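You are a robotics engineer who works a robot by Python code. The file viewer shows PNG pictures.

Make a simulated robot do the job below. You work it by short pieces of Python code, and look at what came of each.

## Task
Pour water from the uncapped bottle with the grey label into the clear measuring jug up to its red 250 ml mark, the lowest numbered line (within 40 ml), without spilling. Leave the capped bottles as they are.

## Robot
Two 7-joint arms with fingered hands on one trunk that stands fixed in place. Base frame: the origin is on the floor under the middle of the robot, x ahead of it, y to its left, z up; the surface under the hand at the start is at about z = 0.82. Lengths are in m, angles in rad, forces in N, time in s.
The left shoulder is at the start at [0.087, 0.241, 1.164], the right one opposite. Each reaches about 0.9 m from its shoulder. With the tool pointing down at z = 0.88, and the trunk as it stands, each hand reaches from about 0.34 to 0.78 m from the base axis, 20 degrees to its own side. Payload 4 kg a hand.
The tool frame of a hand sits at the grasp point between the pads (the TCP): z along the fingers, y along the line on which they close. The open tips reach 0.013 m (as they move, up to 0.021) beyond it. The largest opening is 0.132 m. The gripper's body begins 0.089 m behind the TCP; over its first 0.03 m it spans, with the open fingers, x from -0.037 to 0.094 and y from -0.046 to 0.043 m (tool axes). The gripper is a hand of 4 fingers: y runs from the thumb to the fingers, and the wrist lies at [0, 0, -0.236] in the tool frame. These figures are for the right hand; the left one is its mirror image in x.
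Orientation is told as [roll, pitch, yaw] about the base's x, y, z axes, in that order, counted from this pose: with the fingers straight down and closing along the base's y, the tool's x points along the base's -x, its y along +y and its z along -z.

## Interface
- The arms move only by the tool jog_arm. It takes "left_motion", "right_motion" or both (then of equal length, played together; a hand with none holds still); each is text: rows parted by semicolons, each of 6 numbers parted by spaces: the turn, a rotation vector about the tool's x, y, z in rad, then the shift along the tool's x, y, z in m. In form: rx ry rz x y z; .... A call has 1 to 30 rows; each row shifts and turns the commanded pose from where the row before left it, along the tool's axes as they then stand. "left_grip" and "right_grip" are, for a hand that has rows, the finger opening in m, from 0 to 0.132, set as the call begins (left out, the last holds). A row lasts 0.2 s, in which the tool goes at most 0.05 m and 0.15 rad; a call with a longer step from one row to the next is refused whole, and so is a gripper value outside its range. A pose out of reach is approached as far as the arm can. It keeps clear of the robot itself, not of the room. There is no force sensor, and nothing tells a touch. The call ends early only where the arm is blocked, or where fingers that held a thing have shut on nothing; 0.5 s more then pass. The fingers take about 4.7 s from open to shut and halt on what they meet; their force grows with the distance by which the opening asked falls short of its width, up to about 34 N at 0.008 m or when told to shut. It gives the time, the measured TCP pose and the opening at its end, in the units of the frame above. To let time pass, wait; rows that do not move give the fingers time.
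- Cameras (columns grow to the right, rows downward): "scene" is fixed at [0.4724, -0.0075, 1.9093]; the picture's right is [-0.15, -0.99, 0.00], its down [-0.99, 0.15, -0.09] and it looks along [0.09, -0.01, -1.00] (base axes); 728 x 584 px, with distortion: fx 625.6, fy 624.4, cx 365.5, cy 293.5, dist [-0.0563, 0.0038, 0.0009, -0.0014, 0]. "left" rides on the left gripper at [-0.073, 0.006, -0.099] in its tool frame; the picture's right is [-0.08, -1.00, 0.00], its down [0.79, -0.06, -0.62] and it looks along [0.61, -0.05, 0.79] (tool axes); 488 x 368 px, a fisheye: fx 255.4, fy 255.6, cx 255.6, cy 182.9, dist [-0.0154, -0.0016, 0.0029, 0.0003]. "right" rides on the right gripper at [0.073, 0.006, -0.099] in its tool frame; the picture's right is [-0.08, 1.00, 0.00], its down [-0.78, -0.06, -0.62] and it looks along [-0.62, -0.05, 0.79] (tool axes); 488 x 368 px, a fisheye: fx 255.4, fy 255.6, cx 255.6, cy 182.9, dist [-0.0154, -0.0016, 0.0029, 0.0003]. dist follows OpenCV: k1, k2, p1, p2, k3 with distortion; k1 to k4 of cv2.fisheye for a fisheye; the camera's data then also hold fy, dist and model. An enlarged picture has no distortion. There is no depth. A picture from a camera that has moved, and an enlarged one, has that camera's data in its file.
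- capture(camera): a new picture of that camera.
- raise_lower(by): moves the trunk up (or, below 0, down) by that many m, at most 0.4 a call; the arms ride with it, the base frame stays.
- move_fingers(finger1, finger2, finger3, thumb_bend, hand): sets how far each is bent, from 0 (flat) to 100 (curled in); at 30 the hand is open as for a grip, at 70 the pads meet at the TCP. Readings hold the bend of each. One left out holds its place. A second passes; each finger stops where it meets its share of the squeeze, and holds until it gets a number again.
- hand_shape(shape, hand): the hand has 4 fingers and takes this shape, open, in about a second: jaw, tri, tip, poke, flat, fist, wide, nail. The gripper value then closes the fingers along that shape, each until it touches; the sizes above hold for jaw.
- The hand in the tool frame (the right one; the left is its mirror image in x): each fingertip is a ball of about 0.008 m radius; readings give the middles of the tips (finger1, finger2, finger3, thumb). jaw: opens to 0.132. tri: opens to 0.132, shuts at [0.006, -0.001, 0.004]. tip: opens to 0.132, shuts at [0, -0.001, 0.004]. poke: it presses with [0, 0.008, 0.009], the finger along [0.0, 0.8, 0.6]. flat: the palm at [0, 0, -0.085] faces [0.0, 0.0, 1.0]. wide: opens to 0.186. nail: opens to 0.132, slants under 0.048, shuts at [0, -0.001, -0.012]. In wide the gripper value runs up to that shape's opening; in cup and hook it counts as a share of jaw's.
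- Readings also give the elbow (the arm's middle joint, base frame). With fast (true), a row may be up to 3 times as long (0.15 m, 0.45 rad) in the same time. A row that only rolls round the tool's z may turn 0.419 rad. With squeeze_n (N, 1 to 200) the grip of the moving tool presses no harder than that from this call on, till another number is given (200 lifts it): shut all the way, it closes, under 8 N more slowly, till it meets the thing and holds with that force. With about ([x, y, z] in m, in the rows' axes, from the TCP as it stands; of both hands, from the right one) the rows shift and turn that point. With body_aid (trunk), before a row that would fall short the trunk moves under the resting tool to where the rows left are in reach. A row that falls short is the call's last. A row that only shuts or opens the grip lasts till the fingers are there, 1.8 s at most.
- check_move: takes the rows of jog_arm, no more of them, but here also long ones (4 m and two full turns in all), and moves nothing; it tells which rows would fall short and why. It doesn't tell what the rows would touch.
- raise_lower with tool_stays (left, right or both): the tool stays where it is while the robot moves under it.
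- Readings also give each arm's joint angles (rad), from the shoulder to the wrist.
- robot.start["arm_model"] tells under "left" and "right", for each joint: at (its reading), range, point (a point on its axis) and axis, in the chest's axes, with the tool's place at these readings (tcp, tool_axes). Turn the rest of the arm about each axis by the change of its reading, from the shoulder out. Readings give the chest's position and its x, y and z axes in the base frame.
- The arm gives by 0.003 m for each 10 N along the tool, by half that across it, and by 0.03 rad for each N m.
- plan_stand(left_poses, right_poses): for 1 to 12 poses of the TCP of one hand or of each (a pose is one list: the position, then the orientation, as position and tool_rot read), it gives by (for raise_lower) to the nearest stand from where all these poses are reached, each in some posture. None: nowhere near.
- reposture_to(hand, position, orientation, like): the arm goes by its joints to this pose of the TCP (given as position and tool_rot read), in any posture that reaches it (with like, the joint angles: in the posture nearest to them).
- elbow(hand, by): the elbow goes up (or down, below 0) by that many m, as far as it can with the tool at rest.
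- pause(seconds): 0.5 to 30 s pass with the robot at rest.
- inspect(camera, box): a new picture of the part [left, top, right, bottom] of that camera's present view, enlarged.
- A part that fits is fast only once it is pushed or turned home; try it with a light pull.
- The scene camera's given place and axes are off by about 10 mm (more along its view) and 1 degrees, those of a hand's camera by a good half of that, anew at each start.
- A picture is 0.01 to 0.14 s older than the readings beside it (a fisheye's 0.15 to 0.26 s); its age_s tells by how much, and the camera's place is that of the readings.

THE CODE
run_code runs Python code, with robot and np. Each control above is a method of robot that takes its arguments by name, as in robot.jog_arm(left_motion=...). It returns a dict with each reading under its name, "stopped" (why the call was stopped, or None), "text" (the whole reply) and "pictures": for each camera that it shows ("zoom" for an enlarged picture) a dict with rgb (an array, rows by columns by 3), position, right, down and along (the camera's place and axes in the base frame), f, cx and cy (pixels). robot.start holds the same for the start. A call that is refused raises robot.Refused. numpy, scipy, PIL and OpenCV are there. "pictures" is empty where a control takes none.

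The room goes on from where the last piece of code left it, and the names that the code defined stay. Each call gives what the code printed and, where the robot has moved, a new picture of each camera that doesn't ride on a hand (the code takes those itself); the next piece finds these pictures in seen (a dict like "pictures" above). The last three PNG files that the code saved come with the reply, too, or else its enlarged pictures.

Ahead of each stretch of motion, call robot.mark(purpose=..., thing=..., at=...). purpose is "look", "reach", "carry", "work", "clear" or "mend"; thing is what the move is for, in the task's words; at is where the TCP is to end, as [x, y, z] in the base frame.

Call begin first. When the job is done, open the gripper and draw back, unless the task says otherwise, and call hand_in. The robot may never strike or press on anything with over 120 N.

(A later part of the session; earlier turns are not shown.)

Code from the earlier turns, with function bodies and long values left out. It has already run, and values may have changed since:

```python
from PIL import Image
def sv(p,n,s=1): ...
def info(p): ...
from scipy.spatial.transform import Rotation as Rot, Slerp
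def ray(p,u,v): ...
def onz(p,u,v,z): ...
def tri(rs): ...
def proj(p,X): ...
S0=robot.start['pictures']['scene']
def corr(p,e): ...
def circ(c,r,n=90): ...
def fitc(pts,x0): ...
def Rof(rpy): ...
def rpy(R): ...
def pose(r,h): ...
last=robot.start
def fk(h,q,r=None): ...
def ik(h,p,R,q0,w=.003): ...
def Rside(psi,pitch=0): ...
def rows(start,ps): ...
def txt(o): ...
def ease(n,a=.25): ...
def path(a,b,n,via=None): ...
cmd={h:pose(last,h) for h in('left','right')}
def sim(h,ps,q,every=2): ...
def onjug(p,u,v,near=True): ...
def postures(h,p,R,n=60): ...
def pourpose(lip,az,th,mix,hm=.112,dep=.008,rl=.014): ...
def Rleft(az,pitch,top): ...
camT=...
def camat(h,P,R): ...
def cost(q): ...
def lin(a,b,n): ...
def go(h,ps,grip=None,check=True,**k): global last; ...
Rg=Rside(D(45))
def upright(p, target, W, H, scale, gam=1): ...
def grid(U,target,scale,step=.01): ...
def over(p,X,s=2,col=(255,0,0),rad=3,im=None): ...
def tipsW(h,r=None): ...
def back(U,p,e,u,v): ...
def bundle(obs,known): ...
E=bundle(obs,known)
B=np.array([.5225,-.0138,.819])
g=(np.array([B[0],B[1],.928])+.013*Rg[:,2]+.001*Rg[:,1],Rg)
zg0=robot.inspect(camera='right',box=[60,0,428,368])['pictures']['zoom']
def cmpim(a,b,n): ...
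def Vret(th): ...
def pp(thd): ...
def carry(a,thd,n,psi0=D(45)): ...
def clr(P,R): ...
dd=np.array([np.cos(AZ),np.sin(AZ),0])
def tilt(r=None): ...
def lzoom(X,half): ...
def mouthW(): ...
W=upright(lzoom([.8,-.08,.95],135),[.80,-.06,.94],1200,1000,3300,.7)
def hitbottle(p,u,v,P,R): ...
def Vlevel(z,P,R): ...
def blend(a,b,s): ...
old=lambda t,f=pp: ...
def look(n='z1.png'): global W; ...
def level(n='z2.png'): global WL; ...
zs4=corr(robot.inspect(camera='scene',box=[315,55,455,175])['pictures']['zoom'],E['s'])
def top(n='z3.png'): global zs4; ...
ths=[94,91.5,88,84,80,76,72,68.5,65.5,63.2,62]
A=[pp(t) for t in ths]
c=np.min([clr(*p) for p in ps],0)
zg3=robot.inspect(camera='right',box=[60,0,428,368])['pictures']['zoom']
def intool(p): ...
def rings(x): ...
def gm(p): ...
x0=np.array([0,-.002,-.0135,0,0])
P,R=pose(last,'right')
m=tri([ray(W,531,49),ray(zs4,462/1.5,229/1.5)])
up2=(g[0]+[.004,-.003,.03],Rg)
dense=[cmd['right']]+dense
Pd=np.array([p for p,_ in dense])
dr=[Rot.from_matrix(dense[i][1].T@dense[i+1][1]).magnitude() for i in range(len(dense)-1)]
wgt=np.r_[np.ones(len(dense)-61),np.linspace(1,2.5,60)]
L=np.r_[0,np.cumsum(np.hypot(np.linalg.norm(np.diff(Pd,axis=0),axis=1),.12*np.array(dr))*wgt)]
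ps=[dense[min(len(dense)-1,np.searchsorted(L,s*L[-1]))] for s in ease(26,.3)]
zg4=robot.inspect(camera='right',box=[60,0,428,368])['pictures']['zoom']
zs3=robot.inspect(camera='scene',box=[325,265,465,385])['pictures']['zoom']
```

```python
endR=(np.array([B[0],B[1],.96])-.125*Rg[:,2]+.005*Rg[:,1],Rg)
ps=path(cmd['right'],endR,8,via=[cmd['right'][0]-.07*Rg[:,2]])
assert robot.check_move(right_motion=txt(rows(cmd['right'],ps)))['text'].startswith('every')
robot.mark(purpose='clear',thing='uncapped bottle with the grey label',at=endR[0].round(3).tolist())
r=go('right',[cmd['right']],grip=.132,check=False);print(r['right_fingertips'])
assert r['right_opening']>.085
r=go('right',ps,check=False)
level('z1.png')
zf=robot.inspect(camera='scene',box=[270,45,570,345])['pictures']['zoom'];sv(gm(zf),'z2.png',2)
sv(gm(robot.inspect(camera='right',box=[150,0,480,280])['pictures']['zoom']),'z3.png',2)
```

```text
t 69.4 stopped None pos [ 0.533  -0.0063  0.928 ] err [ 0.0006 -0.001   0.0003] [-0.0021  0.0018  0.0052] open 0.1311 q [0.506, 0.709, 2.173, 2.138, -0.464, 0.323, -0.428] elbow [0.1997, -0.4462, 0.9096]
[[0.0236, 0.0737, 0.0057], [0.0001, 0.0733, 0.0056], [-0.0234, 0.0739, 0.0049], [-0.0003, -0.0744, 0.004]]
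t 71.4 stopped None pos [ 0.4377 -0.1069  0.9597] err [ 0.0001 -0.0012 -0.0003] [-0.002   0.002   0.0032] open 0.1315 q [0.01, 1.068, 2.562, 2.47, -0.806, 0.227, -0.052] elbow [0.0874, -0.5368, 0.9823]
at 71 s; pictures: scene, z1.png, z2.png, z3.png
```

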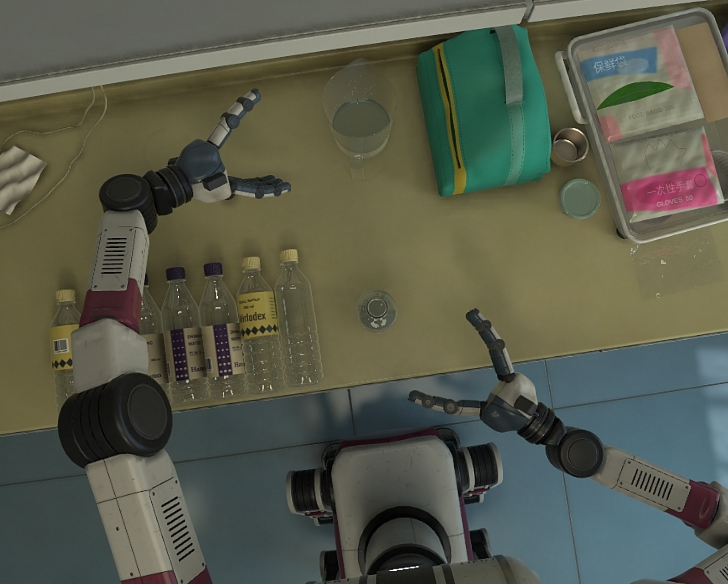

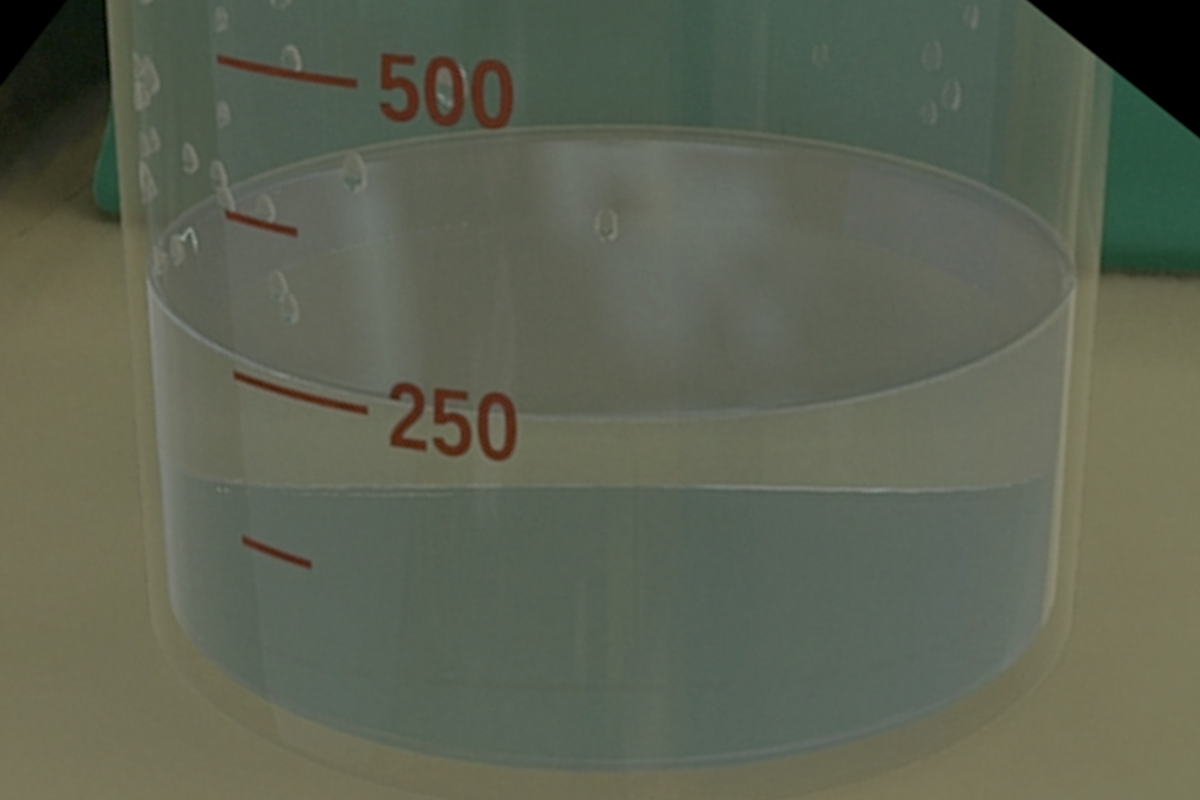

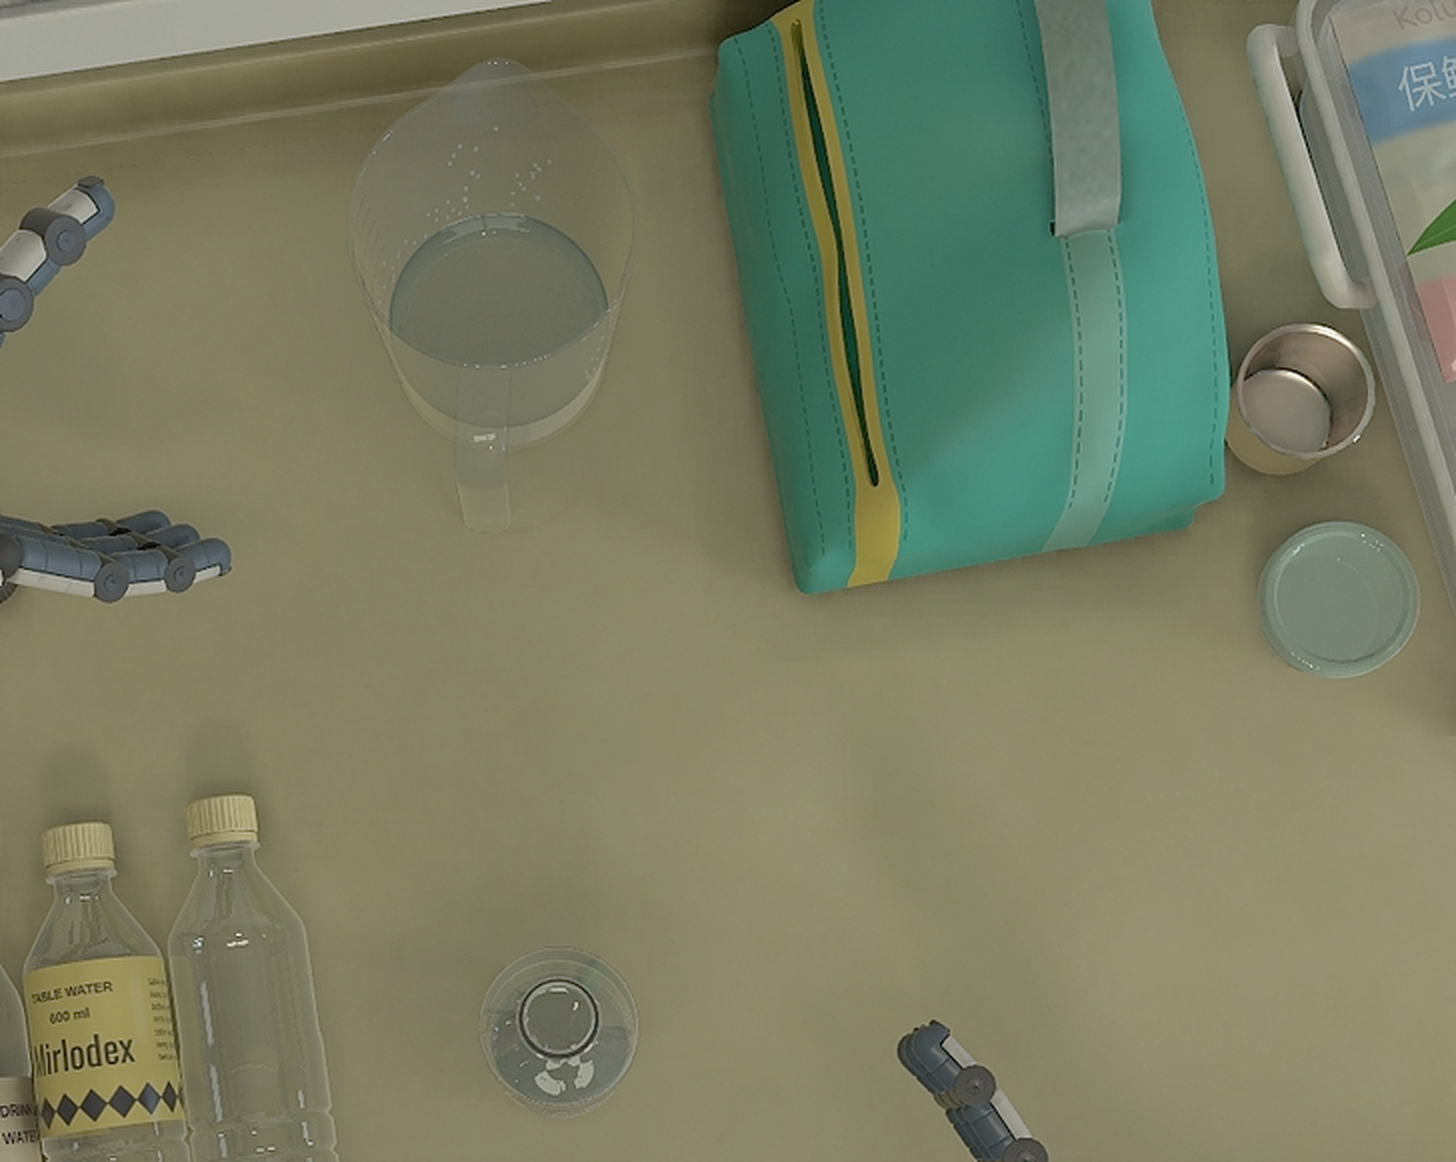

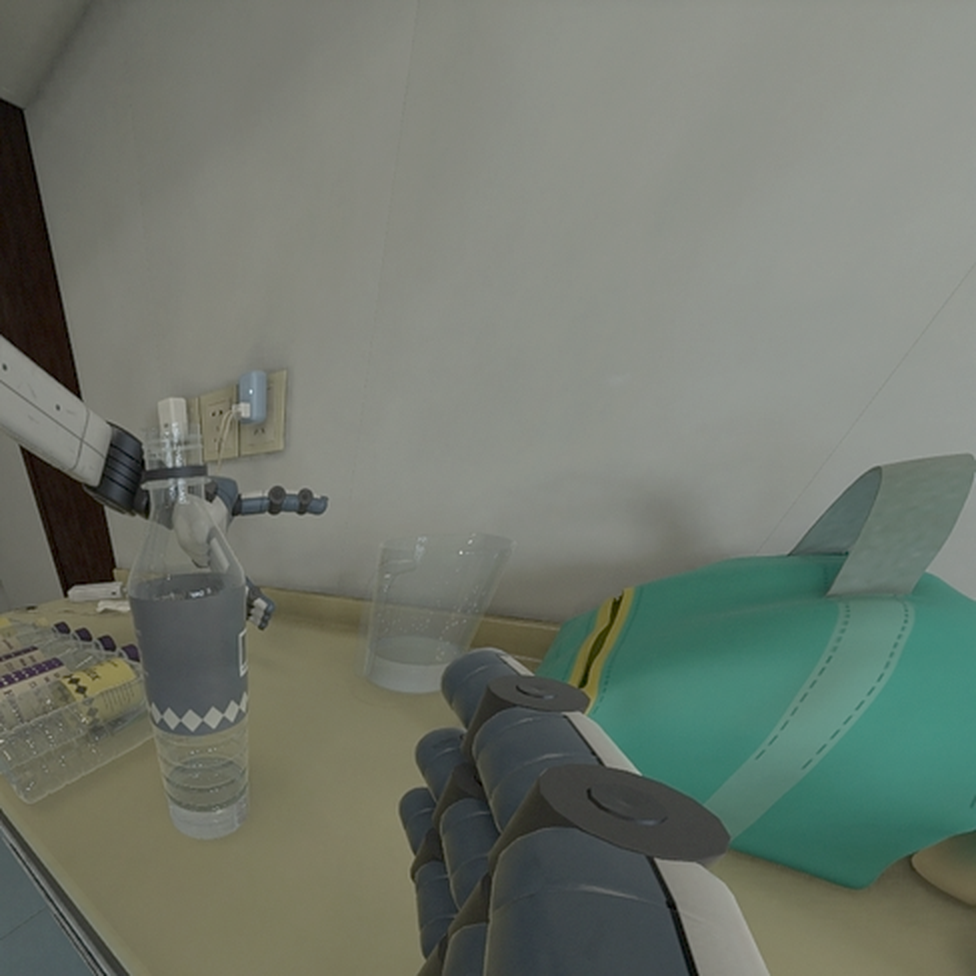

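```python
eL=(cmd['left'][0]+[-.08,.06,.09],cmd['left'][1])
robot.mark(purpose='clear',thing='measuring jug',at=eL[0].round(3).tolist())
r=go('left',path(cmd['left'],eL,7))
S1=robot.capture(camera='scene')['pictures']['scene'];cmpim(S0,S1,'z1.png')
```

```text
t 73.2 stopped None pos [0.7333 0.1854 1.0407] err [0.0006 0.0015 0.0009] [ 0.0011  0.0004 -0.0007] open 0.1319 q [2.299, 0.447, 0.218, 1.306, 0.979, -0.862, 1.801] elbow [0.3657, 0.3843, 1.3096]
at 73 s; pictures: scene, z1.png
```

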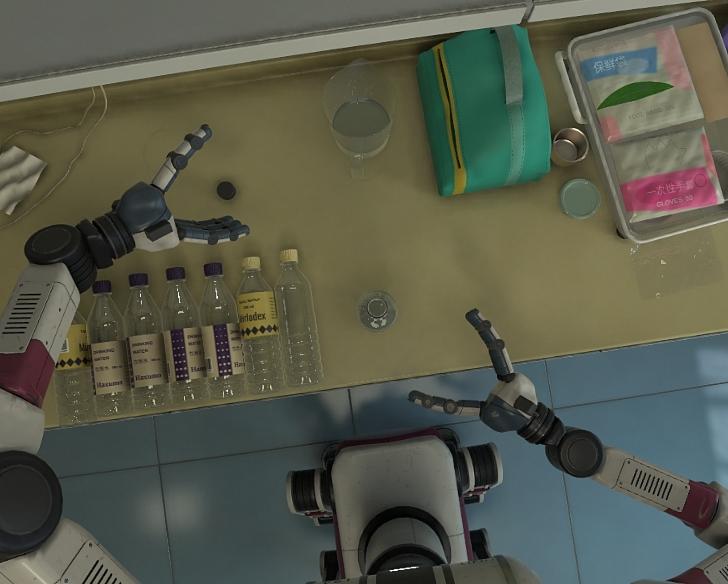

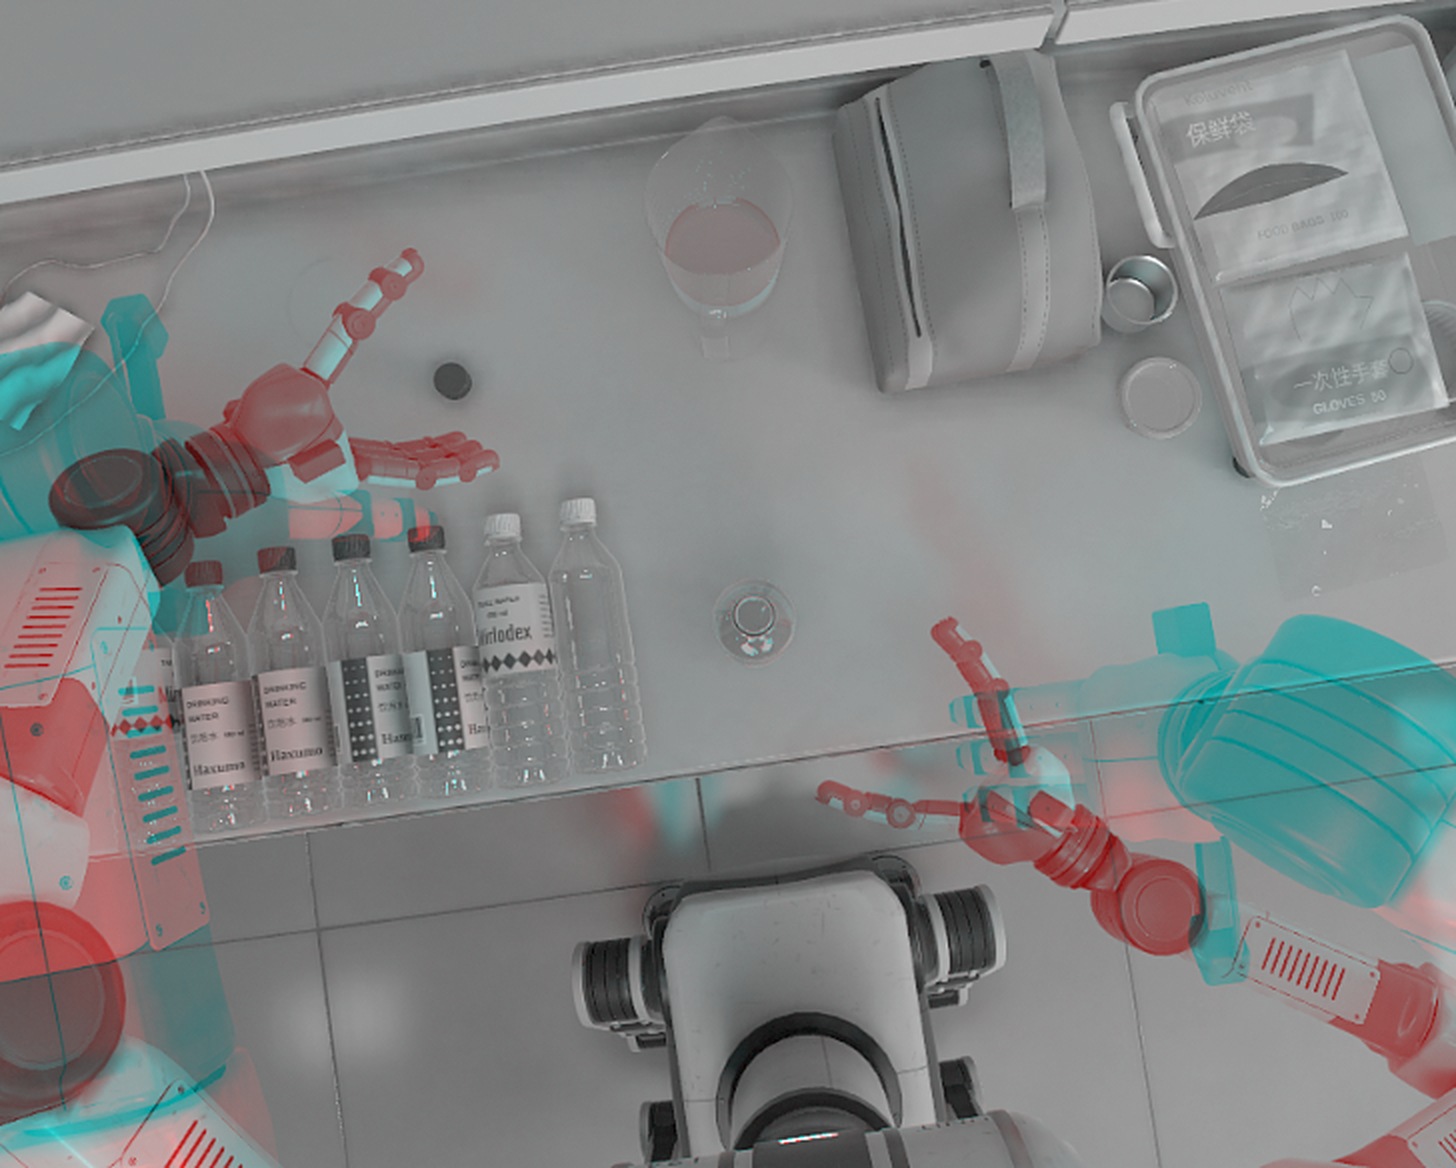

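Request:
hand_in()

```text
Handed in.
```

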